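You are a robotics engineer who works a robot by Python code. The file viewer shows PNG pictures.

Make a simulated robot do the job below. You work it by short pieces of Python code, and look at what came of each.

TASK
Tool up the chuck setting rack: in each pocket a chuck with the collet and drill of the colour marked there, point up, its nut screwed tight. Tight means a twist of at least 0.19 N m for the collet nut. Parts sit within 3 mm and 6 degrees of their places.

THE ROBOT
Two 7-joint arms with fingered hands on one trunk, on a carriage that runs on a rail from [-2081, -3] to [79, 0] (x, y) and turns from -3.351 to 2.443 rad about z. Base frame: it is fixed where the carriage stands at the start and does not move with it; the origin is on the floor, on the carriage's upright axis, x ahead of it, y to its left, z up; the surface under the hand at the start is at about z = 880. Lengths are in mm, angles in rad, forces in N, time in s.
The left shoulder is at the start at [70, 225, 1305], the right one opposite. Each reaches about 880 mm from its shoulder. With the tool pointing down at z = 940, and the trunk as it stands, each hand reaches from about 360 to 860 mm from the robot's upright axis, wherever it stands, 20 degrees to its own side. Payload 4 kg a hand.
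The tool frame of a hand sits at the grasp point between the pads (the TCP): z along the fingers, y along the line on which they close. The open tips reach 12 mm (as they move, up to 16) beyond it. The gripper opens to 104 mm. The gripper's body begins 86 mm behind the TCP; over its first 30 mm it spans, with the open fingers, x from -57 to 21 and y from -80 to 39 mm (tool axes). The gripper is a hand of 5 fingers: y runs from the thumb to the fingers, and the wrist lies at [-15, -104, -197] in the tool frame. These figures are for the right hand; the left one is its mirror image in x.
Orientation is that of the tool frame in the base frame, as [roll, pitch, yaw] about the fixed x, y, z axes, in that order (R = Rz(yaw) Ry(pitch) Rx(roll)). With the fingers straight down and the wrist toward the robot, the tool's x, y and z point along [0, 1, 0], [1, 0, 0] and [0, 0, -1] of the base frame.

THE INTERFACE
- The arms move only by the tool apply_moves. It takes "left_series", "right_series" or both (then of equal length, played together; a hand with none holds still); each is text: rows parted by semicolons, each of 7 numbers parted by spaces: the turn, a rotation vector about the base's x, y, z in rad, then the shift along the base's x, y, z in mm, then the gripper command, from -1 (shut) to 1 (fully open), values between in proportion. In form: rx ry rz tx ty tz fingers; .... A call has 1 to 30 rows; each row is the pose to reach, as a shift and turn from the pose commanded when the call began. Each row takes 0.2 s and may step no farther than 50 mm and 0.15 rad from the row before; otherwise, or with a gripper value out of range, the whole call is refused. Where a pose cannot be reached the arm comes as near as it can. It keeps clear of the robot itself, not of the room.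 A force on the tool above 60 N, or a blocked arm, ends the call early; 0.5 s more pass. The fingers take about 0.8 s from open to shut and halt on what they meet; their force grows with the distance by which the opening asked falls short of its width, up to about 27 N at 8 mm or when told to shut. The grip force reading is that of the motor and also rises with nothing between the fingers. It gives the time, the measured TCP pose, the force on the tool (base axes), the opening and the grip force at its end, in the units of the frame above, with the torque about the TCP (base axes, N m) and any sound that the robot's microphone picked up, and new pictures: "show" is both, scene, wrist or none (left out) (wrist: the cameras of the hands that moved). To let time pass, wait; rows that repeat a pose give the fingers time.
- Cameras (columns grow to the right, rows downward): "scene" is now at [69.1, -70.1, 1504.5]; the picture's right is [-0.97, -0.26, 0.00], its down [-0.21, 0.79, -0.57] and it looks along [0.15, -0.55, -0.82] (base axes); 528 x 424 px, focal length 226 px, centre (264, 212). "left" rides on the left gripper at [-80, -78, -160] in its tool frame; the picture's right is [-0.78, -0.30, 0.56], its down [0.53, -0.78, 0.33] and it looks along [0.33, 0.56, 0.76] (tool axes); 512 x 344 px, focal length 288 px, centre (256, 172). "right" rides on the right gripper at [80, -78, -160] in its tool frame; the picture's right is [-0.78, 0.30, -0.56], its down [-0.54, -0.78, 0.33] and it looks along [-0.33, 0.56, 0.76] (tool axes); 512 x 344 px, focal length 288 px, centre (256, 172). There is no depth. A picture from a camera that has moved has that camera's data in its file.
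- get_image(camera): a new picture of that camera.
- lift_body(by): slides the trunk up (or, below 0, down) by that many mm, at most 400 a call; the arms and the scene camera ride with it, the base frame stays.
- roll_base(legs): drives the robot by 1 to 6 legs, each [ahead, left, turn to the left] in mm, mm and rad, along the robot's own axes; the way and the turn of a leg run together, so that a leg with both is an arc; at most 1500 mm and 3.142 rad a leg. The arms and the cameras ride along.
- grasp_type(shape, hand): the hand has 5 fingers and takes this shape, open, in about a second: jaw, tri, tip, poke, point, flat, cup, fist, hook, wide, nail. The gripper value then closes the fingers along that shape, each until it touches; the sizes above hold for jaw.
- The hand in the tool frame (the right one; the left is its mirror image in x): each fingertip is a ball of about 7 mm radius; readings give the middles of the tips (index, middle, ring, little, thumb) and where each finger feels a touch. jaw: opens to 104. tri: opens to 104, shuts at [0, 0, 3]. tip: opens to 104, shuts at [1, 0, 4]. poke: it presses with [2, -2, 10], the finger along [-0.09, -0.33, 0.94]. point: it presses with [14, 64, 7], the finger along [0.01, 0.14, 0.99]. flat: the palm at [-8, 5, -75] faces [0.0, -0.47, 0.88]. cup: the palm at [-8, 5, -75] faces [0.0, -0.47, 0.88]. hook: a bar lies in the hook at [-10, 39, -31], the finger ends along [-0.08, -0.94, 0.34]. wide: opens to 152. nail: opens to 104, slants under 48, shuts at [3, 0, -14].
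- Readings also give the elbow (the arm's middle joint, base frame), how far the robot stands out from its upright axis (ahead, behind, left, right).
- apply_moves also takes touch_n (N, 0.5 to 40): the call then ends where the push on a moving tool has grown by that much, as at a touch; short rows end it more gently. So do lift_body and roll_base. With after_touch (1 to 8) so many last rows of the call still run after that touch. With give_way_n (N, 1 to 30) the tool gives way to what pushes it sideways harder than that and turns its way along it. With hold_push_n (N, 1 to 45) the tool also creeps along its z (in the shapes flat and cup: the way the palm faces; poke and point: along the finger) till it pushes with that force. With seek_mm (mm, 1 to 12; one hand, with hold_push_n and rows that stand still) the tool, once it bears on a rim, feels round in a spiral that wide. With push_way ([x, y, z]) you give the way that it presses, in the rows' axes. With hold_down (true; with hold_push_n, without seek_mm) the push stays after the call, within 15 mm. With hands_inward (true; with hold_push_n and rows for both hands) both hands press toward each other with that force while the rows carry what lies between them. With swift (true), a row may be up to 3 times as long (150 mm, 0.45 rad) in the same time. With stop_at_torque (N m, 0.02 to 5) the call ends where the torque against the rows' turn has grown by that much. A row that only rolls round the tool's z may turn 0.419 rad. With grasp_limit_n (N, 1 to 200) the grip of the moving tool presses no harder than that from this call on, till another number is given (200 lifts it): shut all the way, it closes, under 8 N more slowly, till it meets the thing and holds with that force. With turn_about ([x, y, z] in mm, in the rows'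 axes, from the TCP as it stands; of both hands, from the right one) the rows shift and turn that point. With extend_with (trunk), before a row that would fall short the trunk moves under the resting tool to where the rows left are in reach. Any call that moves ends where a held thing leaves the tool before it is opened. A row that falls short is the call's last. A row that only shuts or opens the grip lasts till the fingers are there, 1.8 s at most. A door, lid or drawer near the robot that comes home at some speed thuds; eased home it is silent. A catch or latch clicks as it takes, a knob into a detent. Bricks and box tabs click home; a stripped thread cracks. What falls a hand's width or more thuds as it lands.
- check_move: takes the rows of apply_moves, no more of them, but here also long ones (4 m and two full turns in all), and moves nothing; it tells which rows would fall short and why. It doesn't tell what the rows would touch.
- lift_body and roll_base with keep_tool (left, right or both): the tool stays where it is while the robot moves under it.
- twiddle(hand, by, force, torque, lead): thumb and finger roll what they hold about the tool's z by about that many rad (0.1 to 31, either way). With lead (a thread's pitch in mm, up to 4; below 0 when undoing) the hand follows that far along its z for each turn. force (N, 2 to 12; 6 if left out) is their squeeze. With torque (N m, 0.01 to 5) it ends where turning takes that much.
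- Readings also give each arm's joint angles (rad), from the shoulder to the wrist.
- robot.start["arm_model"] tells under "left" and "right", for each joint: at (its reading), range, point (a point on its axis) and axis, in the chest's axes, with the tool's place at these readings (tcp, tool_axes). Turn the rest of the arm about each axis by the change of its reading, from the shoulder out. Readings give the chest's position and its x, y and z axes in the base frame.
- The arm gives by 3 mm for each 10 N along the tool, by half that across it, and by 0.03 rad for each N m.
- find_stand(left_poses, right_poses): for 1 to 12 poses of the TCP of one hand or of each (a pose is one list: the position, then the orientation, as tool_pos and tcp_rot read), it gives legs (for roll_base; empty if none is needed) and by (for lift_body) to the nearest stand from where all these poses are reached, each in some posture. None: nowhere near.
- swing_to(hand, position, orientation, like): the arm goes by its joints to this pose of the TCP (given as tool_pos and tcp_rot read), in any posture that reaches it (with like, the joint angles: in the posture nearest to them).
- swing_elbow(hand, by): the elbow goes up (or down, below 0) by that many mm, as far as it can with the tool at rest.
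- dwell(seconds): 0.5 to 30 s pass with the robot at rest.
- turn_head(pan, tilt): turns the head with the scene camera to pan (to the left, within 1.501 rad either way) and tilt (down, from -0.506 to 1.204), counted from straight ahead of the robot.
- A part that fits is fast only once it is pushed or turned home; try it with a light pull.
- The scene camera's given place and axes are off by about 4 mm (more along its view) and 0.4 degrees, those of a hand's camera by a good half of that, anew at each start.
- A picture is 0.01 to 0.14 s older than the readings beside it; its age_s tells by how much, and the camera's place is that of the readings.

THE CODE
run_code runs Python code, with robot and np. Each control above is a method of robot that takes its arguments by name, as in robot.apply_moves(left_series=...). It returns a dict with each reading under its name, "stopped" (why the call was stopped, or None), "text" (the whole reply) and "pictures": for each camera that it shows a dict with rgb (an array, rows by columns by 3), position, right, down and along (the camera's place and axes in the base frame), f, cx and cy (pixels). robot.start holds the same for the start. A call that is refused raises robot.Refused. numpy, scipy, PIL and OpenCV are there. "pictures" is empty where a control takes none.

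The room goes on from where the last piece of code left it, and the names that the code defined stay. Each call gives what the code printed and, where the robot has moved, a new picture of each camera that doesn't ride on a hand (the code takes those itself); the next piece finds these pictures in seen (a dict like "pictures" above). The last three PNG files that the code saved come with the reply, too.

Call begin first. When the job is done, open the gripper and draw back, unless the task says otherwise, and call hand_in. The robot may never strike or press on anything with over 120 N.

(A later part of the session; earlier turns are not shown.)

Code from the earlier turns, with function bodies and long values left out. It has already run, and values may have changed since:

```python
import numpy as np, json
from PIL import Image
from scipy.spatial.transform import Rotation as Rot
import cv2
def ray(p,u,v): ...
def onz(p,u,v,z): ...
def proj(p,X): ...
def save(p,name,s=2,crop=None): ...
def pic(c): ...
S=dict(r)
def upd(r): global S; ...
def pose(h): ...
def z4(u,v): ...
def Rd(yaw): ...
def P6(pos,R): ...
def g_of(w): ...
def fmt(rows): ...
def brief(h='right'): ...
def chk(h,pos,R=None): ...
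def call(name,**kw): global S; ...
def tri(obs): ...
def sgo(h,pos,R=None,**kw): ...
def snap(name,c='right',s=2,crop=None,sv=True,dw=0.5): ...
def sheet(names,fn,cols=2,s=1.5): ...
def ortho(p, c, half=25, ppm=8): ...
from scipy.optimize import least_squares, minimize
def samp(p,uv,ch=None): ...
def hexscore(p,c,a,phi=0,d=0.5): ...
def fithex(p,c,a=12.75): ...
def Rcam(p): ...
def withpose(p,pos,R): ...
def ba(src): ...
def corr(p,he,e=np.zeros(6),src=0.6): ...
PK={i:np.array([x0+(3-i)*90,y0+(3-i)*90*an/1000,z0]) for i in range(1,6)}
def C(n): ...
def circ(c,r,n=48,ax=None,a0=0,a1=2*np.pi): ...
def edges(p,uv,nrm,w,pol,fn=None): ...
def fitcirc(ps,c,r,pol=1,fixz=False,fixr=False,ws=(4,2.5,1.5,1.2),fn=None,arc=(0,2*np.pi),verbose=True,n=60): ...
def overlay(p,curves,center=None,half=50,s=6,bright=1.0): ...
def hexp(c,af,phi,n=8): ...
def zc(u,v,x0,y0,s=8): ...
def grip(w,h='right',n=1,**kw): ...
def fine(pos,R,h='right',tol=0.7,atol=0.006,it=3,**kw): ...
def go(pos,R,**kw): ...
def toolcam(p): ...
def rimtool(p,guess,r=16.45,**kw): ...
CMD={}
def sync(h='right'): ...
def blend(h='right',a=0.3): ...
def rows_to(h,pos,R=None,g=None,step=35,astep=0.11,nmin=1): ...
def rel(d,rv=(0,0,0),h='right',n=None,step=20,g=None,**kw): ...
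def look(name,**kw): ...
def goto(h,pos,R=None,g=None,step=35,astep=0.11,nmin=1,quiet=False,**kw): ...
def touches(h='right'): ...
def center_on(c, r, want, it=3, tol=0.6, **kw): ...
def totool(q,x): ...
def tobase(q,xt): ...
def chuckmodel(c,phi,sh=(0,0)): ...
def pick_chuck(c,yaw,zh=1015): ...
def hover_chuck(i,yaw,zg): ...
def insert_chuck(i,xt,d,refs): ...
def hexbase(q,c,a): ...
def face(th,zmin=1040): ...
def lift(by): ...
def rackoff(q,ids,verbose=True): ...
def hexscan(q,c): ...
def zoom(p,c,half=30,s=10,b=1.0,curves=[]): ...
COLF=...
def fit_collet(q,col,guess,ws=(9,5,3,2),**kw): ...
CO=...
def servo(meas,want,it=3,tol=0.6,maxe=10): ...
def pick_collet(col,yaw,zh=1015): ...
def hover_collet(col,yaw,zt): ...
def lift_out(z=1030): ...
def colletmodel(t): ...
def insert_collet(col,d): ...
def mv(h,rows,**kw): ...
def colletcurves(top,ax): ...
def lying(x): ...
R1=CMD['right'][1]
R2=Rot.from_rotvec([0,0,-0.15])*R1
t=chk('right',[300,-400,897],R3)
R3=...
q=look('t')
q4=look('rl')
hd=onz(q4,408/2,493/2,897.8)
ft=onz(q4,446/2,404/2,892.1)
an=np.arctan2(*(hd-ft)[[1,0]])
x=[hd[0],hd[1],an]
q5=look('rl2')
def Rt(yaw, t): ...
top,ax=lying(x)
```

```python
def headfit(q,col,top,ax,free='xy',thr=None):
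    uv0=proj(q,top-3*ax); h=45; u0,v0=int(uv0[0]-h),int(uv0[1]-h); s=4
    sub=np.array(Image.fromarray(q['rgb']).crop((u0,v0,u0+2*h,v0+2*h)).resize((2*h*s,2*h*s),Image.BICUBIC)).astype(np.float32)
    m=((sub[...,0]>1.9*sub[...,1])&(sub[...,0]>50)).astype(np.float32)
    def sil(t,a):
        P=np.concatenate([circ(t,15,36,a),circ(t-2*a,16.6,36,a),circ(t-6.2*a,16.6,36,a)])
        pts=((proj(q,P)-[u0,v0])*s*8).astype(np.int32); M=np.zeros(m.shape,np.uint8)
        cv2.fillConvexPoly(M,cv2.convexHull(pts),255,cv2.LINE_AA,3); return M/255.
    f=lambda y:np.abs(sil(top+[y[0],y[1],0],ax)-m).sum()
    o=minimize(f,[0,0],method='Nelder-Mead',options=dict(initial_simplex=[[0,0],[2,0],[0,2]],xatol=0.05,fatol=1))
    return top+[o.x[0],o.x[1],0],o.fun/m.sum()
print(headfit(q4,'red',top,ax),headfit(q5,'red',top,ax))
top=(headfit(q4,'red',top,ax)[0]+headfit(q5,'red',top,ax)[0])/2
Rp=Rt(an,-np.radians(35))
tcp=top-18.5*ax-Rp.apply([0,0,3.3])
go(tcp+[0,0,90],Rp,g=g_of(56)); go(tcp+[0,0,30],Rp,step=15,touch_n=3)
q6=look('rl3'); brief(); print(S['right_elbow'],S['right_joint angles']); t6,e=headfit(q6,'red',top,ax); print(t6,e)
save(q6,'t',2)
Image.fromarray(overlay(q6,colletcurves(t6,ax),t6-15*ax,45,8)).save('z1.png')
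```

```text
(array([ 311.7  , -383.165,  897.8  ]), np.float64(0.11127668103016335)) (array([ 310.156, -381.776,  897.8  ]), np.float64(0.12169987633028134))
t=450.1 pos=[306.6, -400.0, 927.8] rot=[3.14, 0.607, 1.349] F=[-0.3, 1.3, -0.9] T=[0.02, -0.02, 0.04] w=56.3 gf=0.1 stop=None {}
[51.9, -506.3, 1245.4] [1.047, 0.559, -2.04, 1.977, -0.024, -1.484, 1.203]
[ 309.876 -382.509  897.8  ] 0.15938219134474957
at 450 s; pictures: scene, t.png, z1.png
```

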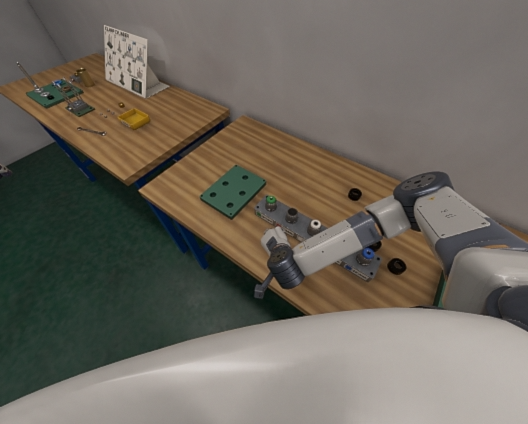

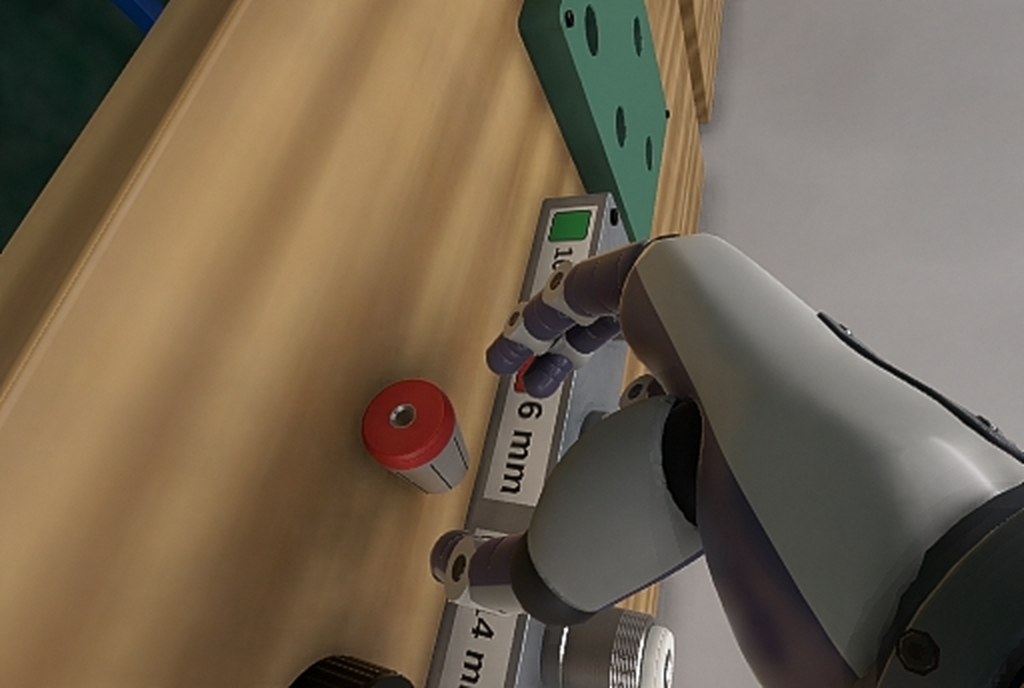

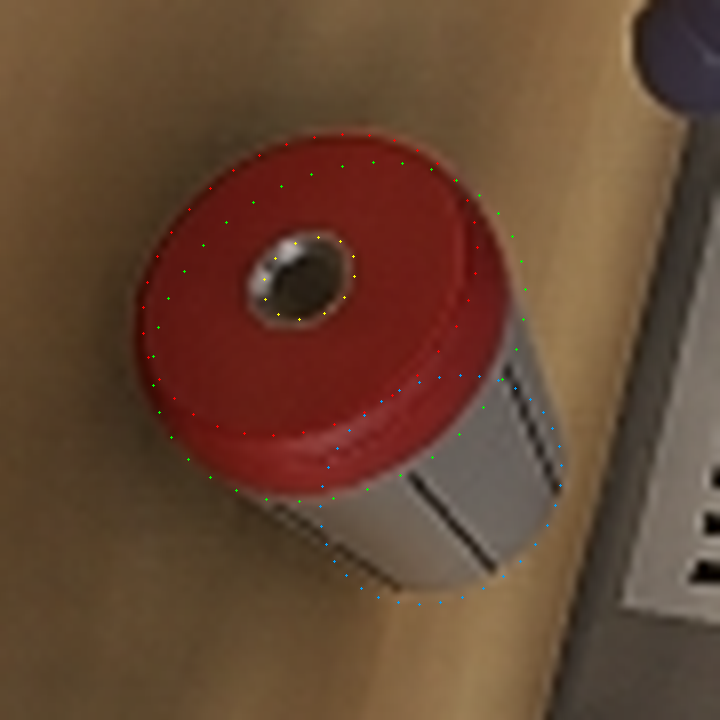

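```python
top=np.array([310.3,-382.5,897.6])
tcp=top-18.5*ax-Rp.apply([0,0,3.3]); print(tcp)
r=go(tcp,Rp,step=5,touch_n=3); brief()
grip(40); grip(0,grasp_limit_n=4); call('dwell',seconds=0.5); brief(); grip(0,grasp_limit_n=10,n=4); call('dwell',seconds=1); brief()
rel([0,0,12],step=4); q=look('t'); save(q,'t',2); brief()
```

```text
[ 306.735 -398.51   897.558]
t=452.1 pos=[305.5, -399.0, 897.3] rot=[3.14, 0.607, 1.349] F=[-1.0, -0.4, -0.5] T=[0.01, -0.02, 0.01] w=56.3 gf=0.0 stop=None {}
t=455.1 pos=[305.7, -399.2, 897.7] rot=[3.138, 0.607, 1.348] F=[0.7, -0.4, 0.6] T=[-0.03, 0.01, -0.01] w=24.4 gf=3.2 stop=None {'right_touch': [[8.3, 15.8, 4.8], [-6.8, 12.7, 4.5], None, None, [1.2, -16.1, 1.5]]}
t=456.9 pos=[305.7, -399.2, 897.7] rot=[3.138, 0.607, 1.348] F=[0.3, -0.2, -0.5] T=[0.02, 0.01, 0.04] w=22.9 gf=7.1 stop=None {'right_touch': [[8.5, 15.5, 4.0], [-8.1, 11.8, 5.5], None, None, [1.6, -15.5, 1.5]]}
t=458.6 pos=[306.5, -398.9, 909.4] rot=[3.14, 0.607, 1.349] F=[-1.0, 0.0, -1.1] T=[-0.01, -0.01, 0.0] w=23.1 gf=9.7 stop=None {'right_touch': [[7.1, 14.0, 2.0], [-6.2, 11.8, 6.2], None, None, [0.9, -15.8, 2.4]]}
at 459 s; pictures: scene, t.png
```

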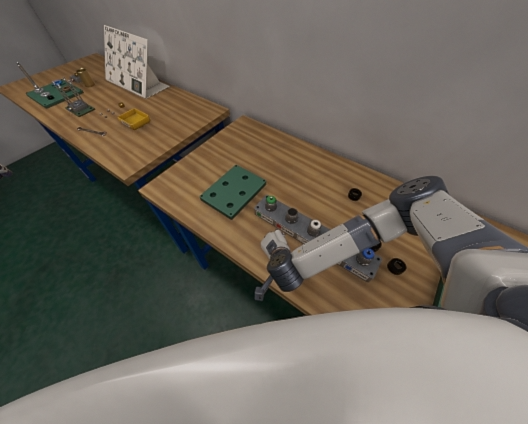

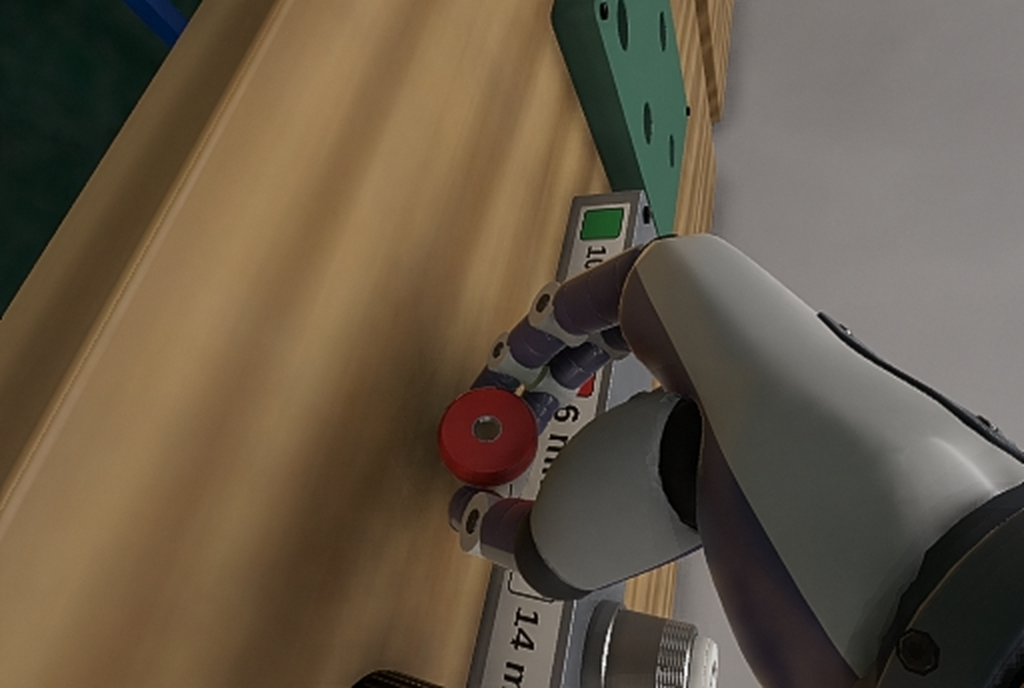

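```python
def inhand_fit(q,bore_uv,a0):
    tc=toolcam(q); h=45; u0,v0=int(bore_uv[0]-h),int(bore_uv[1]-h); s=4
    sub=np.array(Image.fromarray(q['rgb']).crop((u0,v0,u0+2*h,v0+2*h)).resize((2*h*s,2*h*s),Image.BICUBIC)).astype(np.float32)
    m=((sub[...,0]>1.7*sub[...,1])&(sub[...,0]>40)).astype(np.uint8)
    n,lab=cv2.connectedComponents(m); m=(lab==np.bincount(lab[lab>0]).argmax()).astype(np.uint8)
    cnt=cv2.findNonZero(m); M0=np.zeros_like(m); cv2.fillConvexPoly(M0,cv2.convexHull(cnt),1)
    o_,d_=ray(tc,*bore_uv)
    def par(y): 
        a=np.array([y[1],y[2],-1.0]); return o_+d_*y[0],a/np.linalg.norm(a)
    def f(y):
        t,a=par(y); P=np.concatenate([circ(t,14.3,36,a),circ(t-2*a,16.1,36,a),circ(t-6*a,16.1,36,a)])
        pts=((proj(tc,P)-[u0,v0])*s*8).astype(np.int32); M=np.zeros(m.shape,np.uint8)
        cv2.fillConvexPoly(M,cv2.convexHull(pts),255,cv2.LINE_AA,3); return np.abs(M/255.-M0).sum()
    y0=np.array([178,a0[0],a0[1]])
    o=minimize(f,y0,method='Nelder-Mead',options=dict(initial_simplex=y0+np.vstack([np.zeros(3),np.diag([4,.2,.2])])))
    return (*par(o.x),o.fun/M0.sum())
tt,aa,e=inhand_fit(q,(487/2,428.5/2),(0.7,0)); print(tt,aa,e, tt-18.5*aa)
tc=toolcam(q)
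a_pred=Rp.inv().apply(ax); t_pred=np.array([0,0,3.3])+18.5*a_pred
sheet([overlay(tc,colletcurves(t_,a_),tt,45,8,1.6) for t_,a_ in ((tt,aa),(t_pred,a_pred))],'z1',2,1)
```

```text
[ 12.855  -2.27  -11.183] [ 0.553 -0.011 -0.833] 0.036555837642551825 [ 2.629 -2.058  4.232]
at 459 s; pictures: z1.png
```

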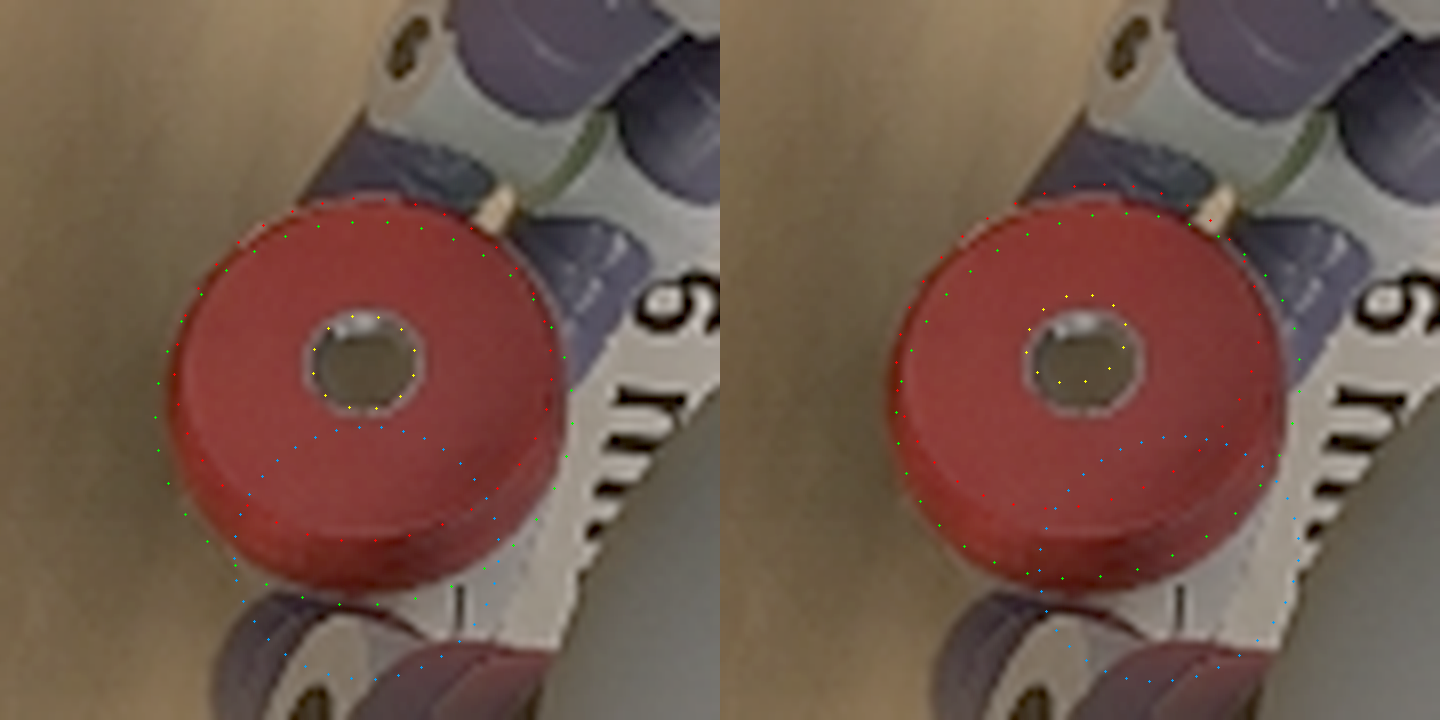

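```python
go([330,-385,950],None,step=8)
Rq=Rt(0.3,np.radians(37))
t=chk('right',[415,-385,950],Rq); print(t[:60])
go([415,-385,950],Rq,step=10,astep=0.07); q=look('t'); brief(); print(S['right_elbow'],S['right_joint angles']); save(q,'t',2)
tt,aa,e=inhand_fit(q,(487/2,428.5/2),(0.7,0)); print(tt,aa,e)
Image.fromarray(overlay(toolcam(q),colletcurves(tt,aa),tt,45,10,1.3)).save('z1.png')
```

```text
every row is in reach
right fingertips at the last pose, as 
t=465.9 pos=[414.8, -384.5, 950.6] rot=[3.134, -0.642, 0.305] F=[1.2, 0.7, -1.0] T=[-0.02, 0.01, 0.01] w=23.3 gf=10.2 stop=None {'right_touch': [[6.9, 14.2, 2.1], [-5.9, 12.2, 4.9], None, None, [0.8, -14.8, 2.0]]}
[-11.0, -473.8, 1176.7] [0.689, 0.63, -1.484, 1.864, -0.141, -1.124, 2.351]
[ 13.347  -2.829 -12.274] [ 0.712 -0.1   -0.695] 0.034678925424702134
at 466 s; pictures: scene, t.png, z1.png
```

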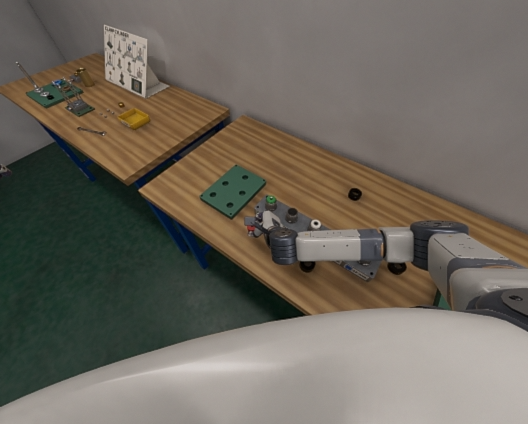

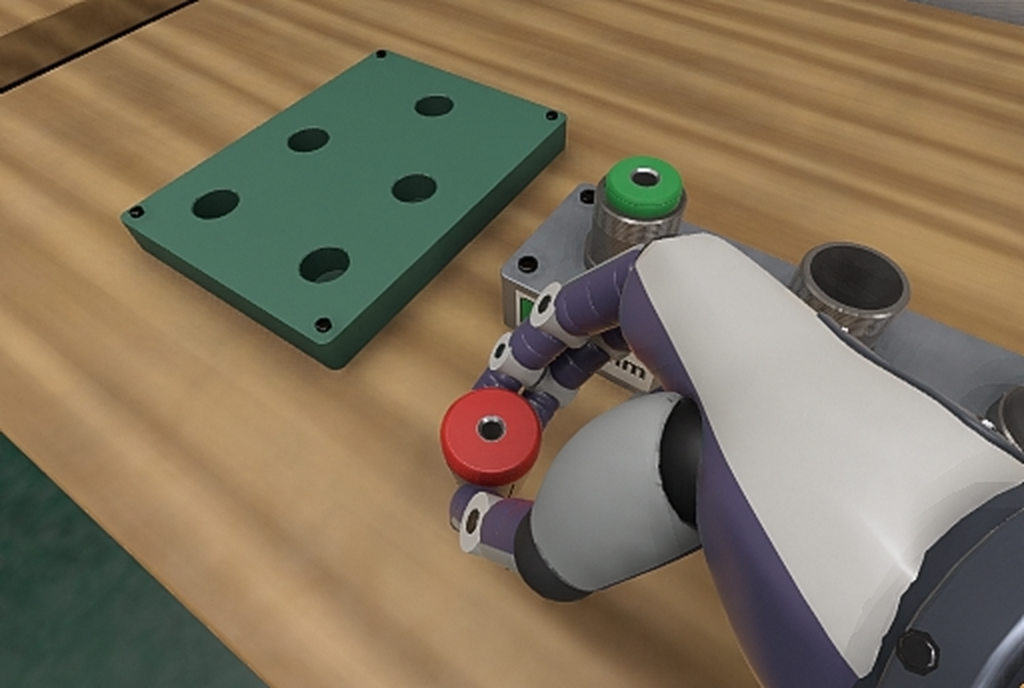

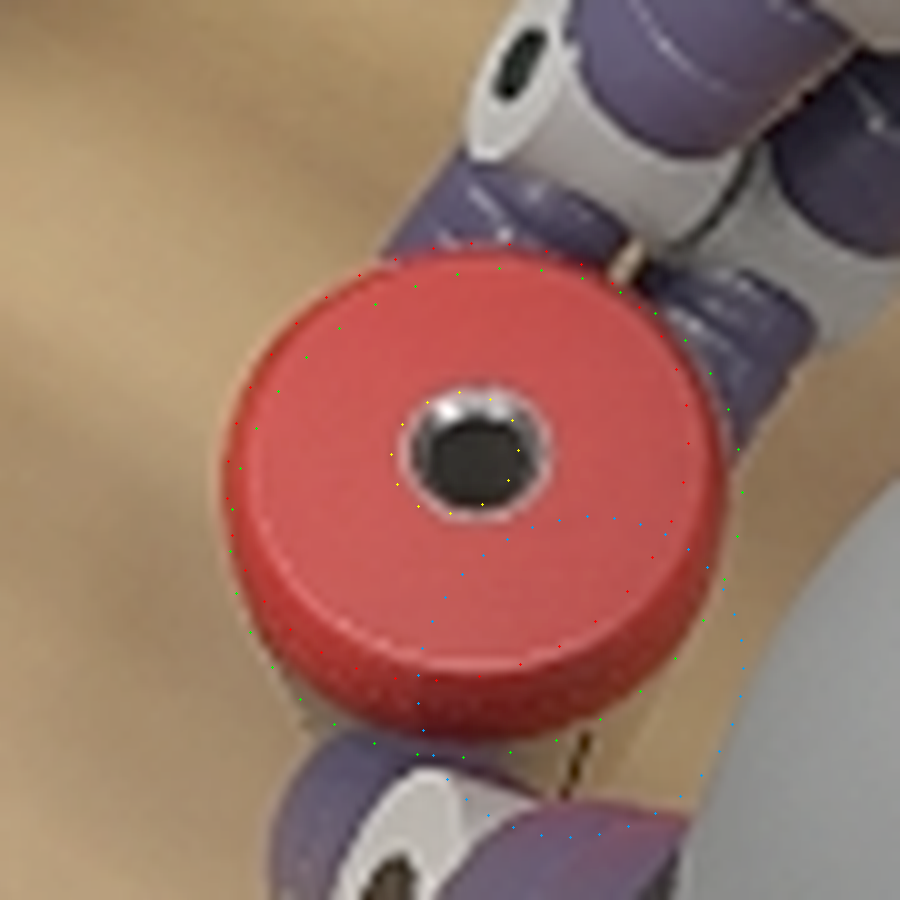

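```python
tt,aa,e=inhand_fit(q,(491/2,428.8/2),(0.6,0)); print(tt,aa,e,'axis in base',pose('right')[1].apply(aa))
Image.fromarray(overlay(toolcam(q),colletcurves(tt,aa),tt,45,10,1.3)).save('z1.png')
```

```text
[ 12.027  -2.176 -12.226] [ 0.583 -0.034 -0.812] 0.026756531004026928 axis in base [-0.03   0.033  0.999]
at 466 s; pictures: z1.png
```

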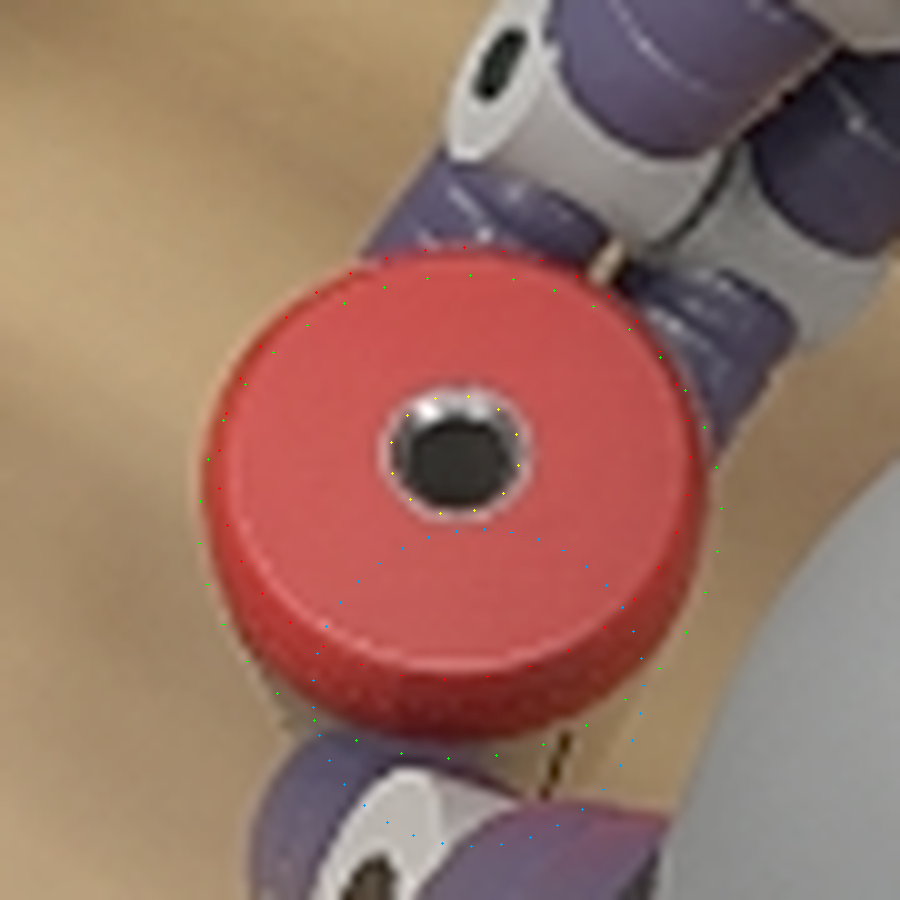

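```python
Rq=Rt(0.3,np.radians(35))
go([415,-385,912],Rq,step=8,touch_n=3)
r=rel([0,0,-16],n=16,touch_n=2.5); brief()
grip(28,grasp_limit_n=4); grip(36); grip(56)
q=look('t'); save(q,'t',2)
rel(-pose('right')[1].apply([0,0,1])*30+[0,0,10],step=10); rel([0,0,70])
go([410,-385,1010],Rd(0.9)); q=look('t'); save(q,'z1',2)
print(tobase(C('t'),[0,0,0]))
```

```text
t=470.4 pos=[415.4, -385.5, 905.4] rot=[3.137, -0.614, 0.3] F=[-0.2, -0.4, -0.8] T=[-0.02, 0.01, -0.02] w=23.5 gf=9.9 stop=stopped in row 10 (right hand): the force on the tool changed by as much as was asked; the commanded pose now lies on the row's line, as far along as the tool got {'right_touch': [[7.3, 14.8, 2.0], [-6.2, 12.9, 4.9], None, None, [-0.1, -15.3, 1.6]]}
[ 409.283 -384.176 1008.738]
at 479 s; pictures: scene, t.png, z1.png
```

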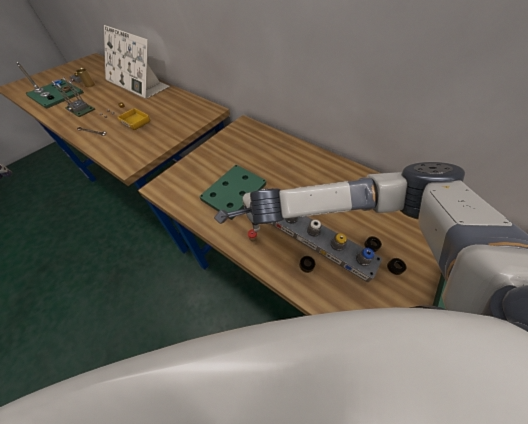

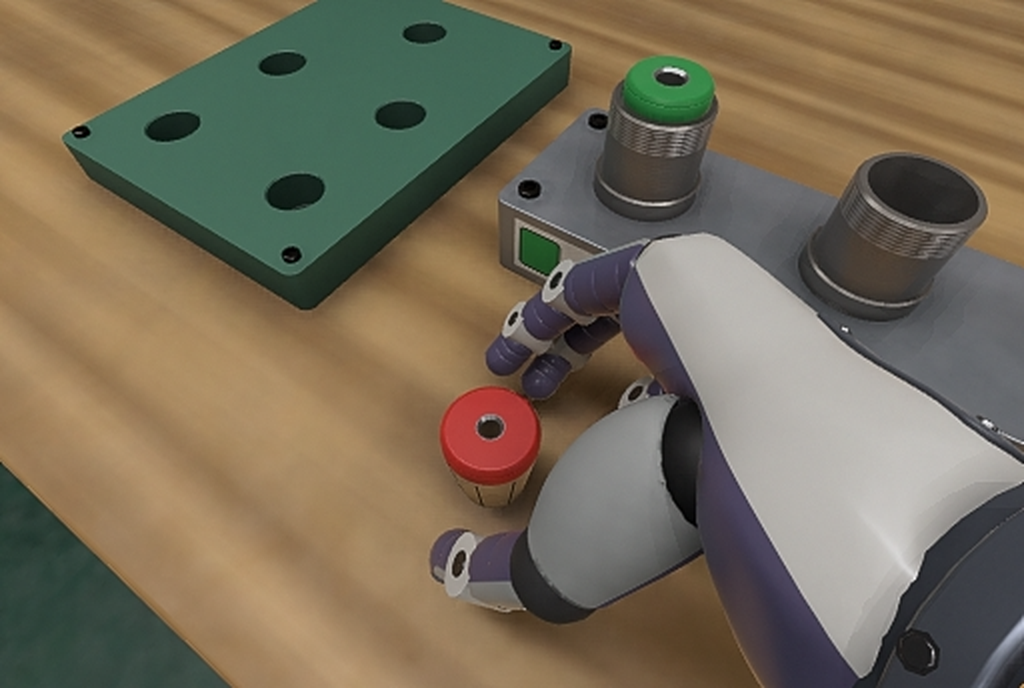

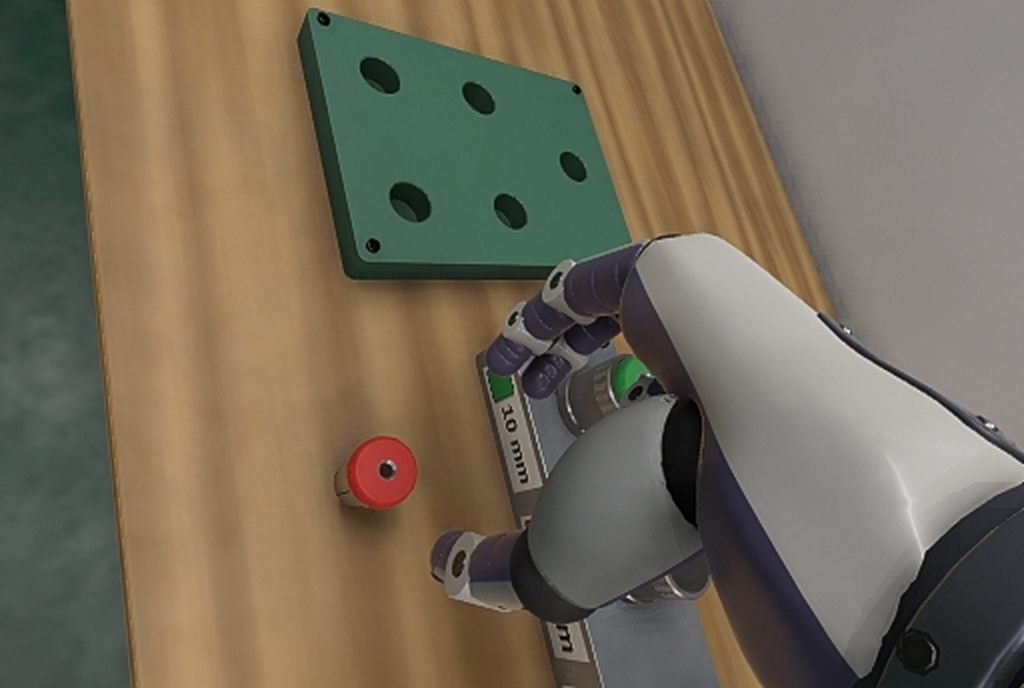

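```python
CO['red']=fit_collet(q,'red',onz(q,388/2,469/2,918.7))[0]
def pick_collet(col,yaw,zh=1015):
    c=CO[col].copy(); R=Rd(yaw); p=CMD['right'][0]
    go([c[0],c[1],965],R,g=g_of(56)); xt,c=servo(lambda q:fit_collet(q,col,c)[0],(0,0.3),it=0)
    go([c[0],c[1],935],R,step=15,touch_n=4)
    xt,c=servo(lambda q:fit_collet(q,col,c,ws=(4,3,2))[0],(0,0.3),it=1)
    r=rel([0,0,918.5-CMD['right'][0][2]],step=8,touch_n=3); assert not r['stopped'],r['stopped']
    xt,c=servo(lambda q:fit_collet(q,col,c,ws=(3,2))[0],(0,0.3),it=2,tol=0.8)
    if abs(xt[2]+0.4)>0.8: rel([0,0,-(xt[2]+0.4)])
    grip(41); grip(0,grasp_limit_n=4); grip(0,grasp_limit_n=10,n=3); call('dwell',seconds=1.5)
    q=look('t'); brief()
    return xt[2]
zt=pick_collet('red',0.9)
rel([0,0,12],step=4); call('dwell',seconds=1); brief(); rel([0,0,100],step=12)
go([PK[2][0],PK[2][1],1030],Rd(0.7),step=15)
xt,d=hover_collet('red',0.7,zt); assert np.linalg.norm(d[:2])<4 and S['right_grip_width']>20
assert insert_collet('red',d*0.7)
```

```text
in tool [-1.137  0.669 45.324] base [ 417.827 -383.958  918.7  ] err [-0.417 -1.12 ]
  in tool [-0.061 -0.308 15.475] base [ 417.506 -383.335  918.7  ] err [-0.515  0.33 ]
  in tool [ 0.014 -0.217 15.546] base [ 417.524 -383.333  918.7  ] err [-0.397  0.332]
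  in tool [ 0.627  0.399 -0.298] base [ 417.018 -383.983  918.7  ] err [0.467 0.429]
t=489.8 pos=[416.7, -384.7, 918.2] rot=[3.14, -0.004, 0.9] F=[0.6, -0.5, 0.0] T=[-0.03, -0.03, -0.01] w=23.7 gf=9.6 stop=None {'right_touch': [[6.8, 14.0, 3.8], [-5.9, 14.8, 4.0], None, None, [0.2, -14.8, 3.2]]}
t=491.9 pos=[418.1, -382.5, 930.1] rot=[3.14, -0.004, 0.9] F=[-0.5, -0.2, -1.6] T=[0.0, -0.01, 0.0] w=22.9 gf=10.0 stop=None {'right_touch': [[6.5, 14.0, 3.8], [-6.0, 15.3, 4.1], None, None, [0.7, -14.7, 3.2]]}
t=498.0 pos=[338.8, -512.1, 1029.3] rot=[-3.139, 0.0, 0.696] F=[0.4, -0.3, -2.0] T=[-0.01, 0.03, -0.01] w=23.9 gf=10.0 stop=None {'right_touch': [[7.0, 15.3, 4.2], [-6.3, 15.8, 4.1], None, None, [1.0, -14.8, 3.3]]}
  circ [ 338.857 -513.176  961.293   16.45 ] n 44 mad 0.12
  in hand [ 1.215 -0.742 -0.295] d [ -0.459  -1.822 -68.809]
t=503.6 pos=[338.8, -513.6, 973.9] rot=[-3.139, 0.0, 0.696] F=[0.4, -0.1, 0.3] T=[-0.04, -0.04, 0.01] w=23.1 gf=9.3 stop=None {'right_touch': [[7.0, 13.7, 3.7], [-5.9, 15.3, 5.6], None, None, [0.5, -14.7, 2.9]]}
sits [-0.592  1.367 46.5  ]
at 507 s; pictures: scene, z1.png, t_red.png
```

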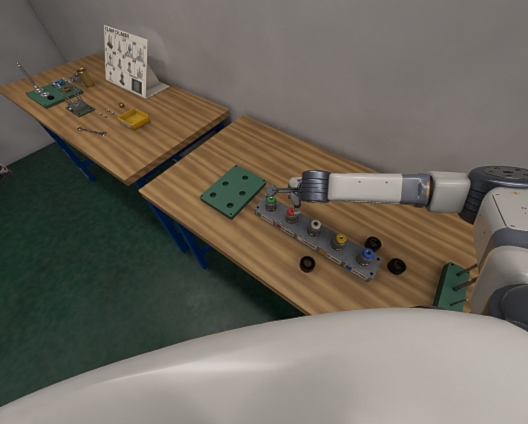

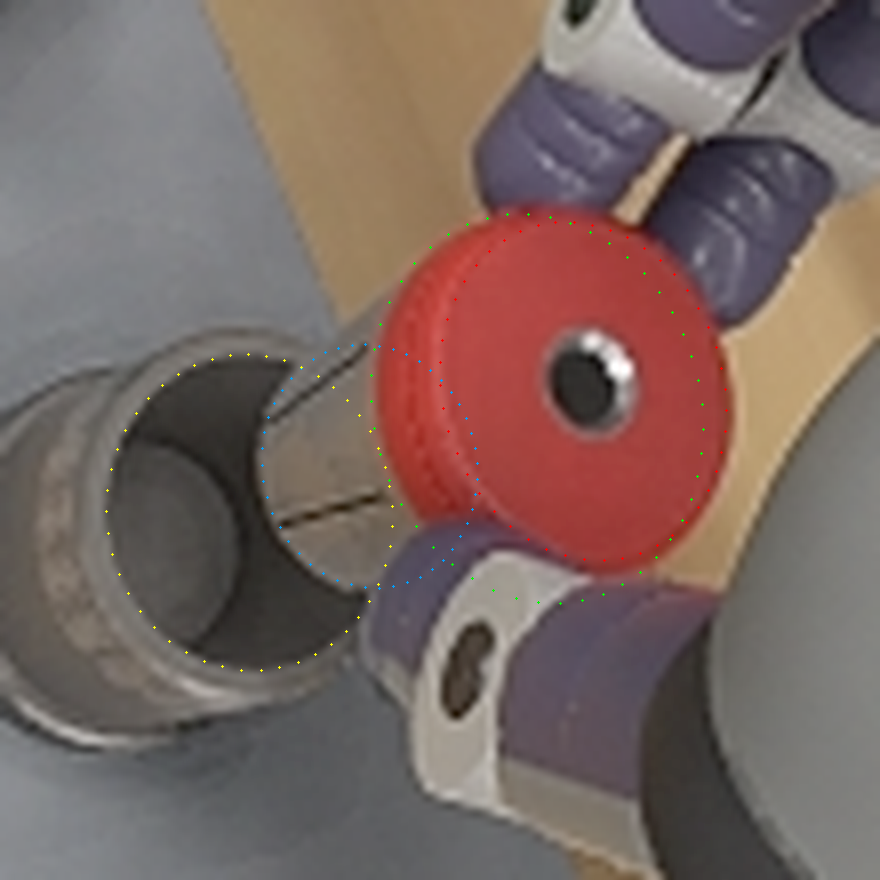

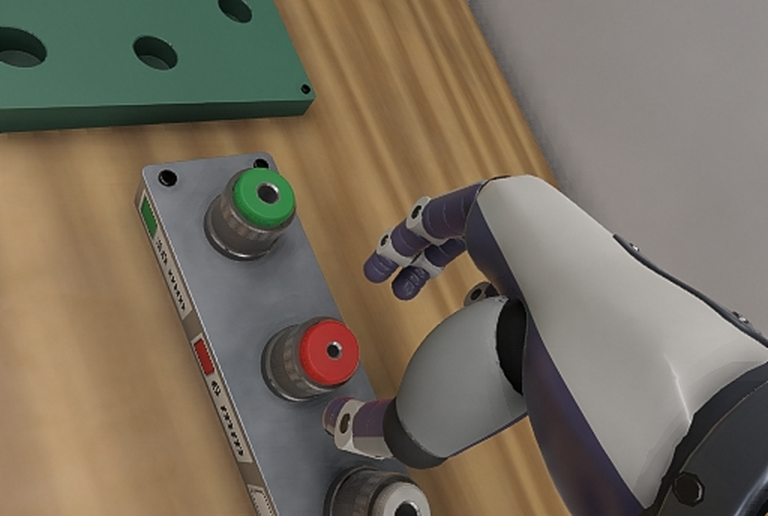

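```python
def nutpts(q,c,r,h,n=30,far=1.35,near=1.2):
    # c: centre of the top face; silhouette points and their outward 3D normals
    v=np.array(c)-q['position']; a=np.arctan2(v[1],v[0])
    t1=np.linspace(a-far,a+far,n); t2=np.linspace(a+np.pi-near,a+np.pi+near,n)
    N=np.stack([np.cos(np.r_[t1,t2]),np.sin(np.r_[t1,t2]),np.zeros(2*n)],1)
    return N,np.r_[np.zeros(n),np.ones(n)]
def fitnut(ps,c,r=24,h=22,free=(0,1),ws=(6,4,2,1.5),use='both',verbose=False):
    x=np.r_[c,r,h].astype(float); free=list(free)
    for w in ws:
        D=[]
        for p in ps:
            N,b=nutpts(p,x[:3],x[3],x[4])
            P=lambda xx,N=N,b=b: xx[:3]+N*xx[3]-np.outer(b,[0,0,xx[4]])
            uv=proj(p,P(x)); T=proj(p,P(x)+np.cross([0,0,1],N)*0.2)-uv
            n2=np.stack([T[:,1],-T[:,0]],1); n2/=np.linalg.norm(n2,axis=1)[:,None]
            n2*=np.sign(((proj(p,P(x)+N)-uv)*n2).sum(1))[:,None]
            E,ok=edges(p,uv,n2,w,1,lambda V:np.log(V.mean(-1)+25)*60)
            D.append((p,P,E,n2,ok))
        def f(y):
            xx=x.copy(); xx[free]=y
            return np.concatenate([((proj(p,P(xx))-E)*n2).sum(1)[ok] for p,P,E,n2,ok in D])
        o=least_squares(f,x[free],loss='cauchy',f_scale=0.4 if w<2.5 else 1); x[free]=o.x
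    if verbose: print('  nut',x,'n',len(o.fun),'mad',round(float(np.median(np.abs(o.fun))),2))
    return x
def nutmodel(x): return [circ(x[:3],x[3]),circ(x[:3]-[0,0,x[4]],x[3]),circ(x[:3],12)]
ps=[C('k7'),C('k8')]
x4=fitnut(ps,[63,-608,902],free=(0,1,2,3,4),ws=(9,6,4,2,1.5),verbose=True)
ps5=[C('k6'),C('k7'),C('k8')]
x5=fitnut(ps5,[201,-776,902],free=(0,1,2,3,4),ws=(9,6,4,2,1.5),verbose=True)
sheet([overlay(p,nutmodel(x),x[:3]-[0,0,10],32,8,2) for p,x in [(ps[0],x4),(ps[1],x4),(ps5[0],x5),(ps5[2],x5)]],'z1',2,1)
```

```text
nut [  60.134 -607.896  901.809   24.906   22.569] n 120 mad 0.11
  nut [ 201.263 -783.599  902.485   24.574   23.082] n 180 mad 0.1
at 507 s; pictures: z1.png
```

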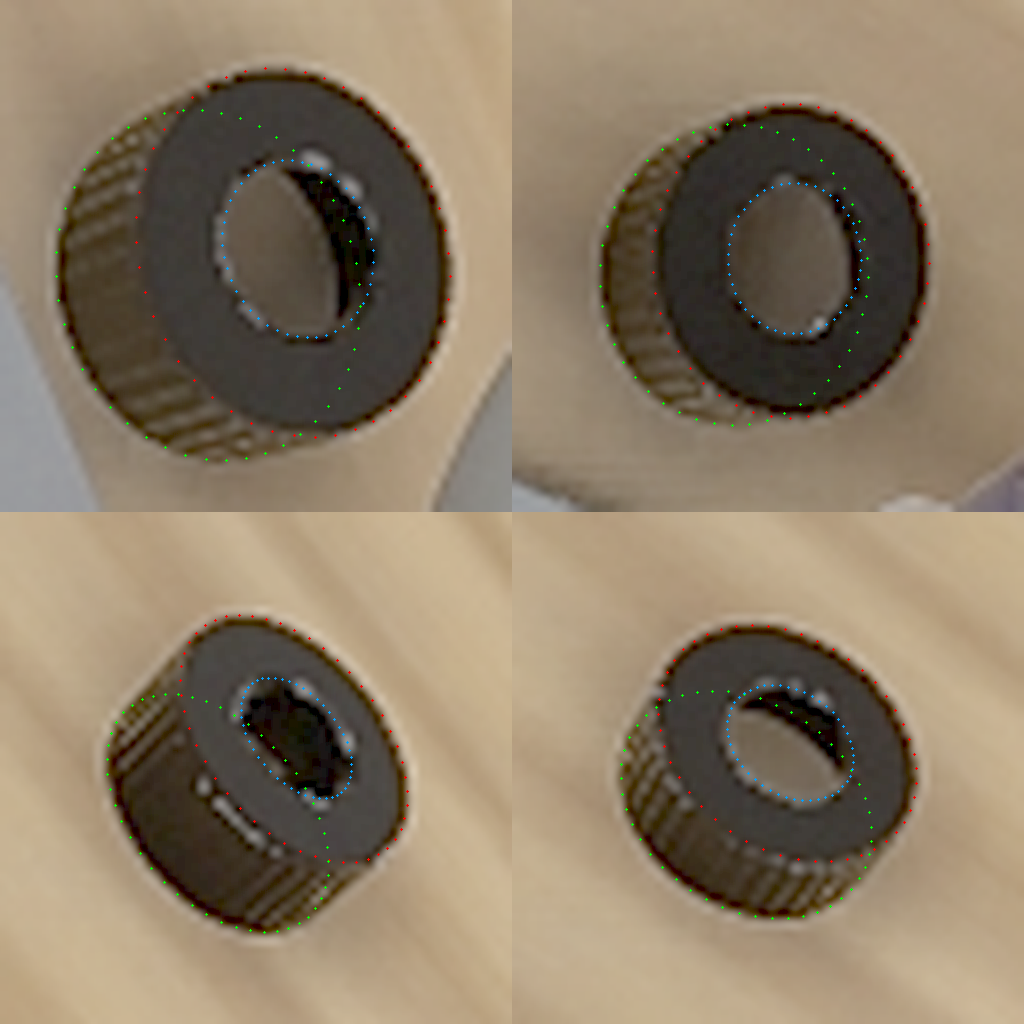

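```python
NUT={1:np.array([209,-411,902.3]),2:np.array([-156,-360,902.3]),3:np.array([-30,-576,902.3]),4:np.array([60.1,-607.9,902.3]),5:np.array([201.2,-783.5,902.3])}
def mnut(q,c,ws=(4,2.5,1.5)): return fitnut([q],c,24.8,22.3,ws=ws)[:3]
def blobnut(q,c):
    # rough: best dark disc near the guess
    best=None
    for dx in range(-16,17,2):
        for dy in range(-16,17,2):
            cc=np.array(c)+[dx,dy,0]
            s_=samp(q,proj(q,np.concatenate([circ(cc,15,24),circ(cc,22,24)]))).mean()
            if best is None or s_<best[0]: best=(s_,cc)
    return best[1]
def pick_nut(k,yaw,zh=1020,hi=955):
    c=NUT[k].copy(); R=Rd(yaw); p=CMD['right'][0]
    if p[2]<zh-2: go([p[0],p[1],zh],None)
    go([c[0],c[1],zh],R,g=g_of(72))
    go([c[0],c[1],hi],R); xt,c=servo(lambda q:mnut(q,blobnut(q,c),(6,4,2,1.5)),(0,0.3),it=0)
    go([c[0],c[1],920],R,step=15,touch_n=4)
    xt,c=servo(lambda q:mnut(q,c),(0,0.3),it=2,tol=0.7)
    r=rel([0,0,897-CMD['right'][0][2]],step=8,touch_n=3); assert not r['stopped'],r['stopped']
    q=look('t'); zt=totool(q,c)[2]
    grip(57); grip(0,grasp_limit_n=5); grip(0,grasp_limit_n=12,n=3); call('dwell',seconds=1.0)
    q=look('t'); brief(); save(q,'t',2)
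    return zt
face(-1.0,1030)
zt=pick_nut(1,0.9); print(zt)
```

```text
base [75.2, 3.2, -0.996] [200.3, -565.1, 1029.3] [-170.6, -492.2, 1296.2]
  in tool [ 2.263 -0.634 51.376] base [ 208.153 -408.092  902.3  ] err [0.678 2.352]
  in tool [ 0.261  1.674 18.367] base [ 208.333 -408.607  902.3  ] err [ 1.238 -0.651]
  in tool [ 0.508 -0.486 18.389] base [ 209.612 -408.929  902.3  ] err [-0.299  0.887]
  in tool [-0.04   0.385 18.312] base [ 209.763 -408.884  902.3  ] err [ 0.041 -0.085]
t=524.8 pos=[209.6, -409.1, 896.9] rot=[3.14, -0.003, 0.899] F=[-0.2, -0.3, -1.1] T=[0.01, -0.01, 0.0] w=40.7 gf=12.1 stop=None {'right_touch': [[7.4, 22.7, 4.1], [-8.5, 22.7, 3.7], None, None, [0.1, -26.1, 2.8]]}
-4.6636605326216625
at 525 s; pictures: scene, t.png
```

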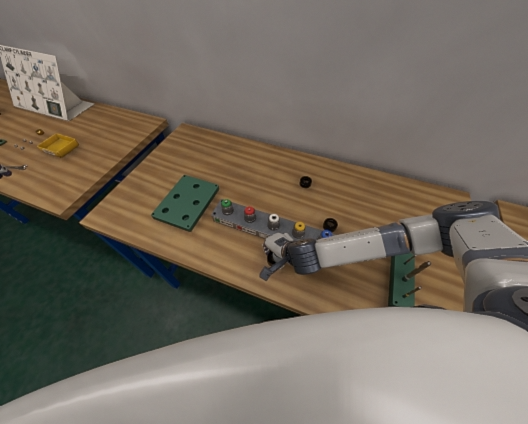

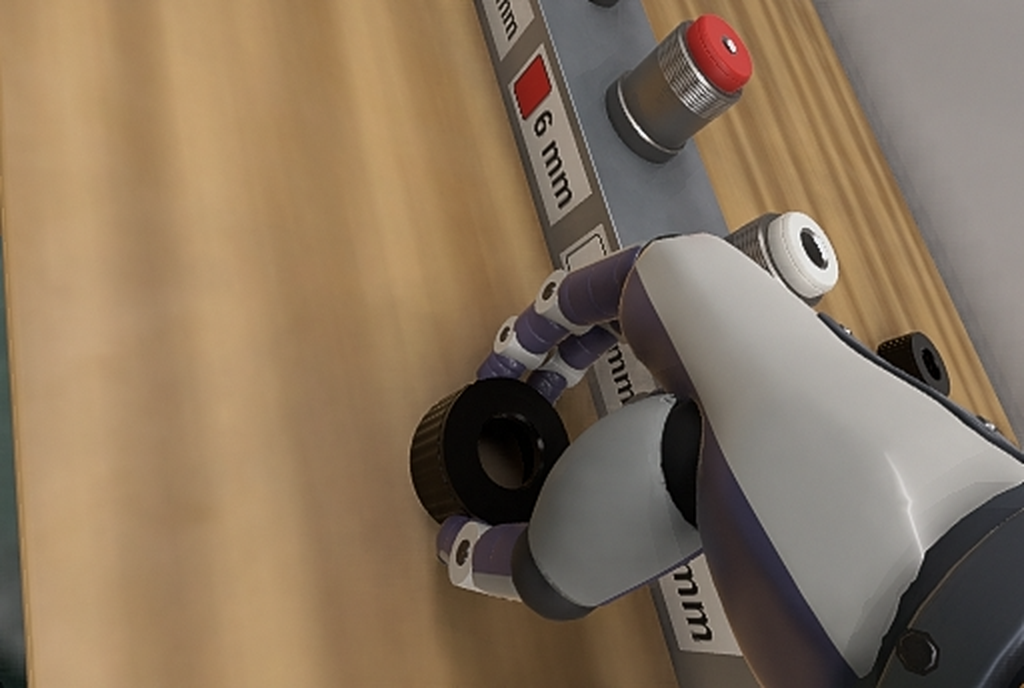

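```python
def flange(q,i,ws=(4,2.5,1.5),r=22.3,z=1.0,verbose=False):
    c=PK[i]+[0,0,z]; v=c-q['position']; a=np.arctan2(v[1],v[0])+np.pi
    return fitcirc([q],c,r,pol=1,fixr=True,fixz=True,ws=ws,arc=(a-1.2,a+1.2),verbose=verbose,n=40)[:3]-c
for n in ('ca','cb'):
    qq=C(n); print(flange(qq,1,verbose=True), fitcirc([qq],PK[1]+[0,0,46.5],16.5,pol=-1,fn=COLF['green'],fixr=True,fixz=True,verbose=False)[:3]-PK[1])
rel([0,0,12],step=4); rel([0,0,120],step=20)
go([PK[1][0],PK[1][1],1030],Rd(1.3),step=20)
q=look('h'); brief(); print([l for l in S['text'].split('\n') if 'allow' in l])
top=mnut(q,tobase(q,[0,-0.5,zt])); xt=totool(q,top); fo=flange(q,1,verbose=True); print(xt,fo)
Image.fromarray(overlay(q,nutmodel(np.r_[top,24.8,22.3])+[circ(PK[1]+fo+[0,0,1],22.3),circ(PK[1]+fo+[0,0,42.8],19.3)],top-[0,0,40],70,7,1.6)).save('z1.png')
```

```text
circ [ 429.15  -513.829  919.493   22.3  ] n 40 mad 0.11
[-0.147  0.     0.   ] [-0.275  1.402 46.5  ]
  circ [ 430.404 -513.755  919.493   22.3  ] n 40 mad 0.08
[1.108 0.074 0.   ] [ 0.165  1.259 46.5  ]
t=531.0 pos=[427.5, -512.9, 1030.0] rot=[-3.139, -0.001, 1.304] F=[-0.6, 0.5, -2.5] T=[-0.06, -0.01, 0.01] w=39.8 gf=12.3 stop=None {'right_touch': [[6.7, 21.2, 3.4], [-7.7, 21.5, 4.7], None, None, [-0.4, -26.8, 3.6]]}
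[]
  circ [ 428.929 -514.39   919.493   22.3  ] n 39 mad 0.1
[-0.227 -1.597 -4.661] [-0.368 -0.561  0.   ]
at 531 s; pictures: scene, z1.png
```

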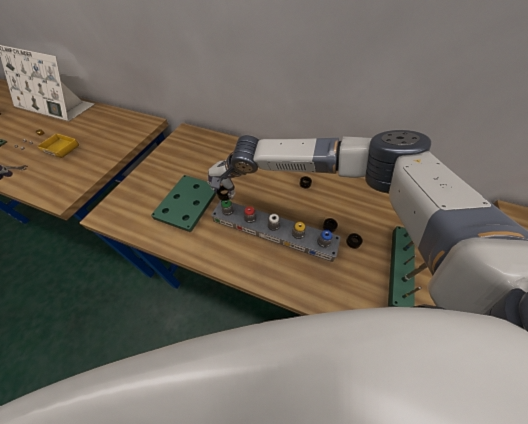

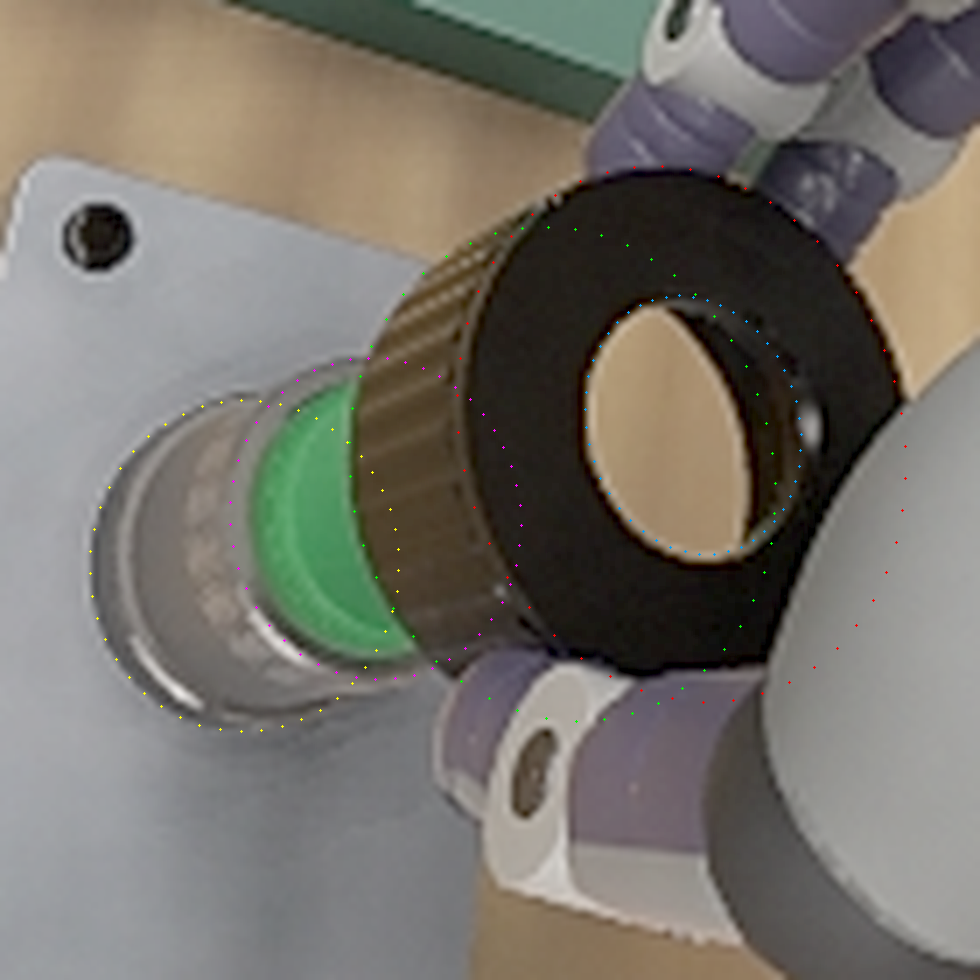

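```python
def align_nut(i,xt,z=992):
    rel([0,0,z-CMD['right'][0][2]],step=15)
    for k in range(4):
        q=look('t'); fo=flange(q,i); d=PK[i]+fo-tobase(q,xt+[0,0,22]); d[2]=0; print('  fo',fo[:2],'d',d[:2])
        if np.linalg.norm(d)<0.6 or k==3: break
        assert np.linalg.norm(d)<6
        rel(d*0.85)
align_nut(1,xt)
r=rel([0,0,-26],n=26,touch_n=4); brief()
q=look('t'); brief(); save(q,'t',2)
top=mnut(q,tobase(q,xt)); print(totool(q,top),top-PK[1]-flange(q,1))
```

```text
fo [-0.554 -0.251] d [ 2.409 -1.973]
  fo [ 0.087 -0.659] d [0.668 0.07 ]
  fo [ 0.035 -0.668] d [0.701 0.054]
  fo [ 0.071 -0.366] d [-0.083 -0.435]
t=540.5 pos=[430.8, -514.8, 974.1] rot=[-3.137, 0.001, 1.304] F=[-0.5, -0.6, 0.6] T=[0.01, 0.02, 0.0] w=39.9 gf=12.0 stop=stopped in row 23 (right hand): the force on the tool changed by as much as was asked; the commanded pose now lies on the row's line, as far along as the tool got {'right_touch': [[6.5, 21.8, 4.3], [-8.3, 22.2, 4.3], None, None, [0.1, -27.0, 3.7]]}
t=541.0 pos=[430.9, -514.8, 974.1] rot=[-3.137, 0.001, 1.304] F=[-0.4, 0.1, -0.1] T=[0.02, 0.03, 0.0] w=39.9 gf=11.8 stop=None {'right_touch': [[6.6, 20.5, 3.9], [-7.6, 21.7, 3.8], None, None, [0.5, -25.6, 3.3]]}
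[-0.341 -1.689 -4.661] [ 0.273  0.929 60.028]
at 541 s; pictures: scene, t.png
```

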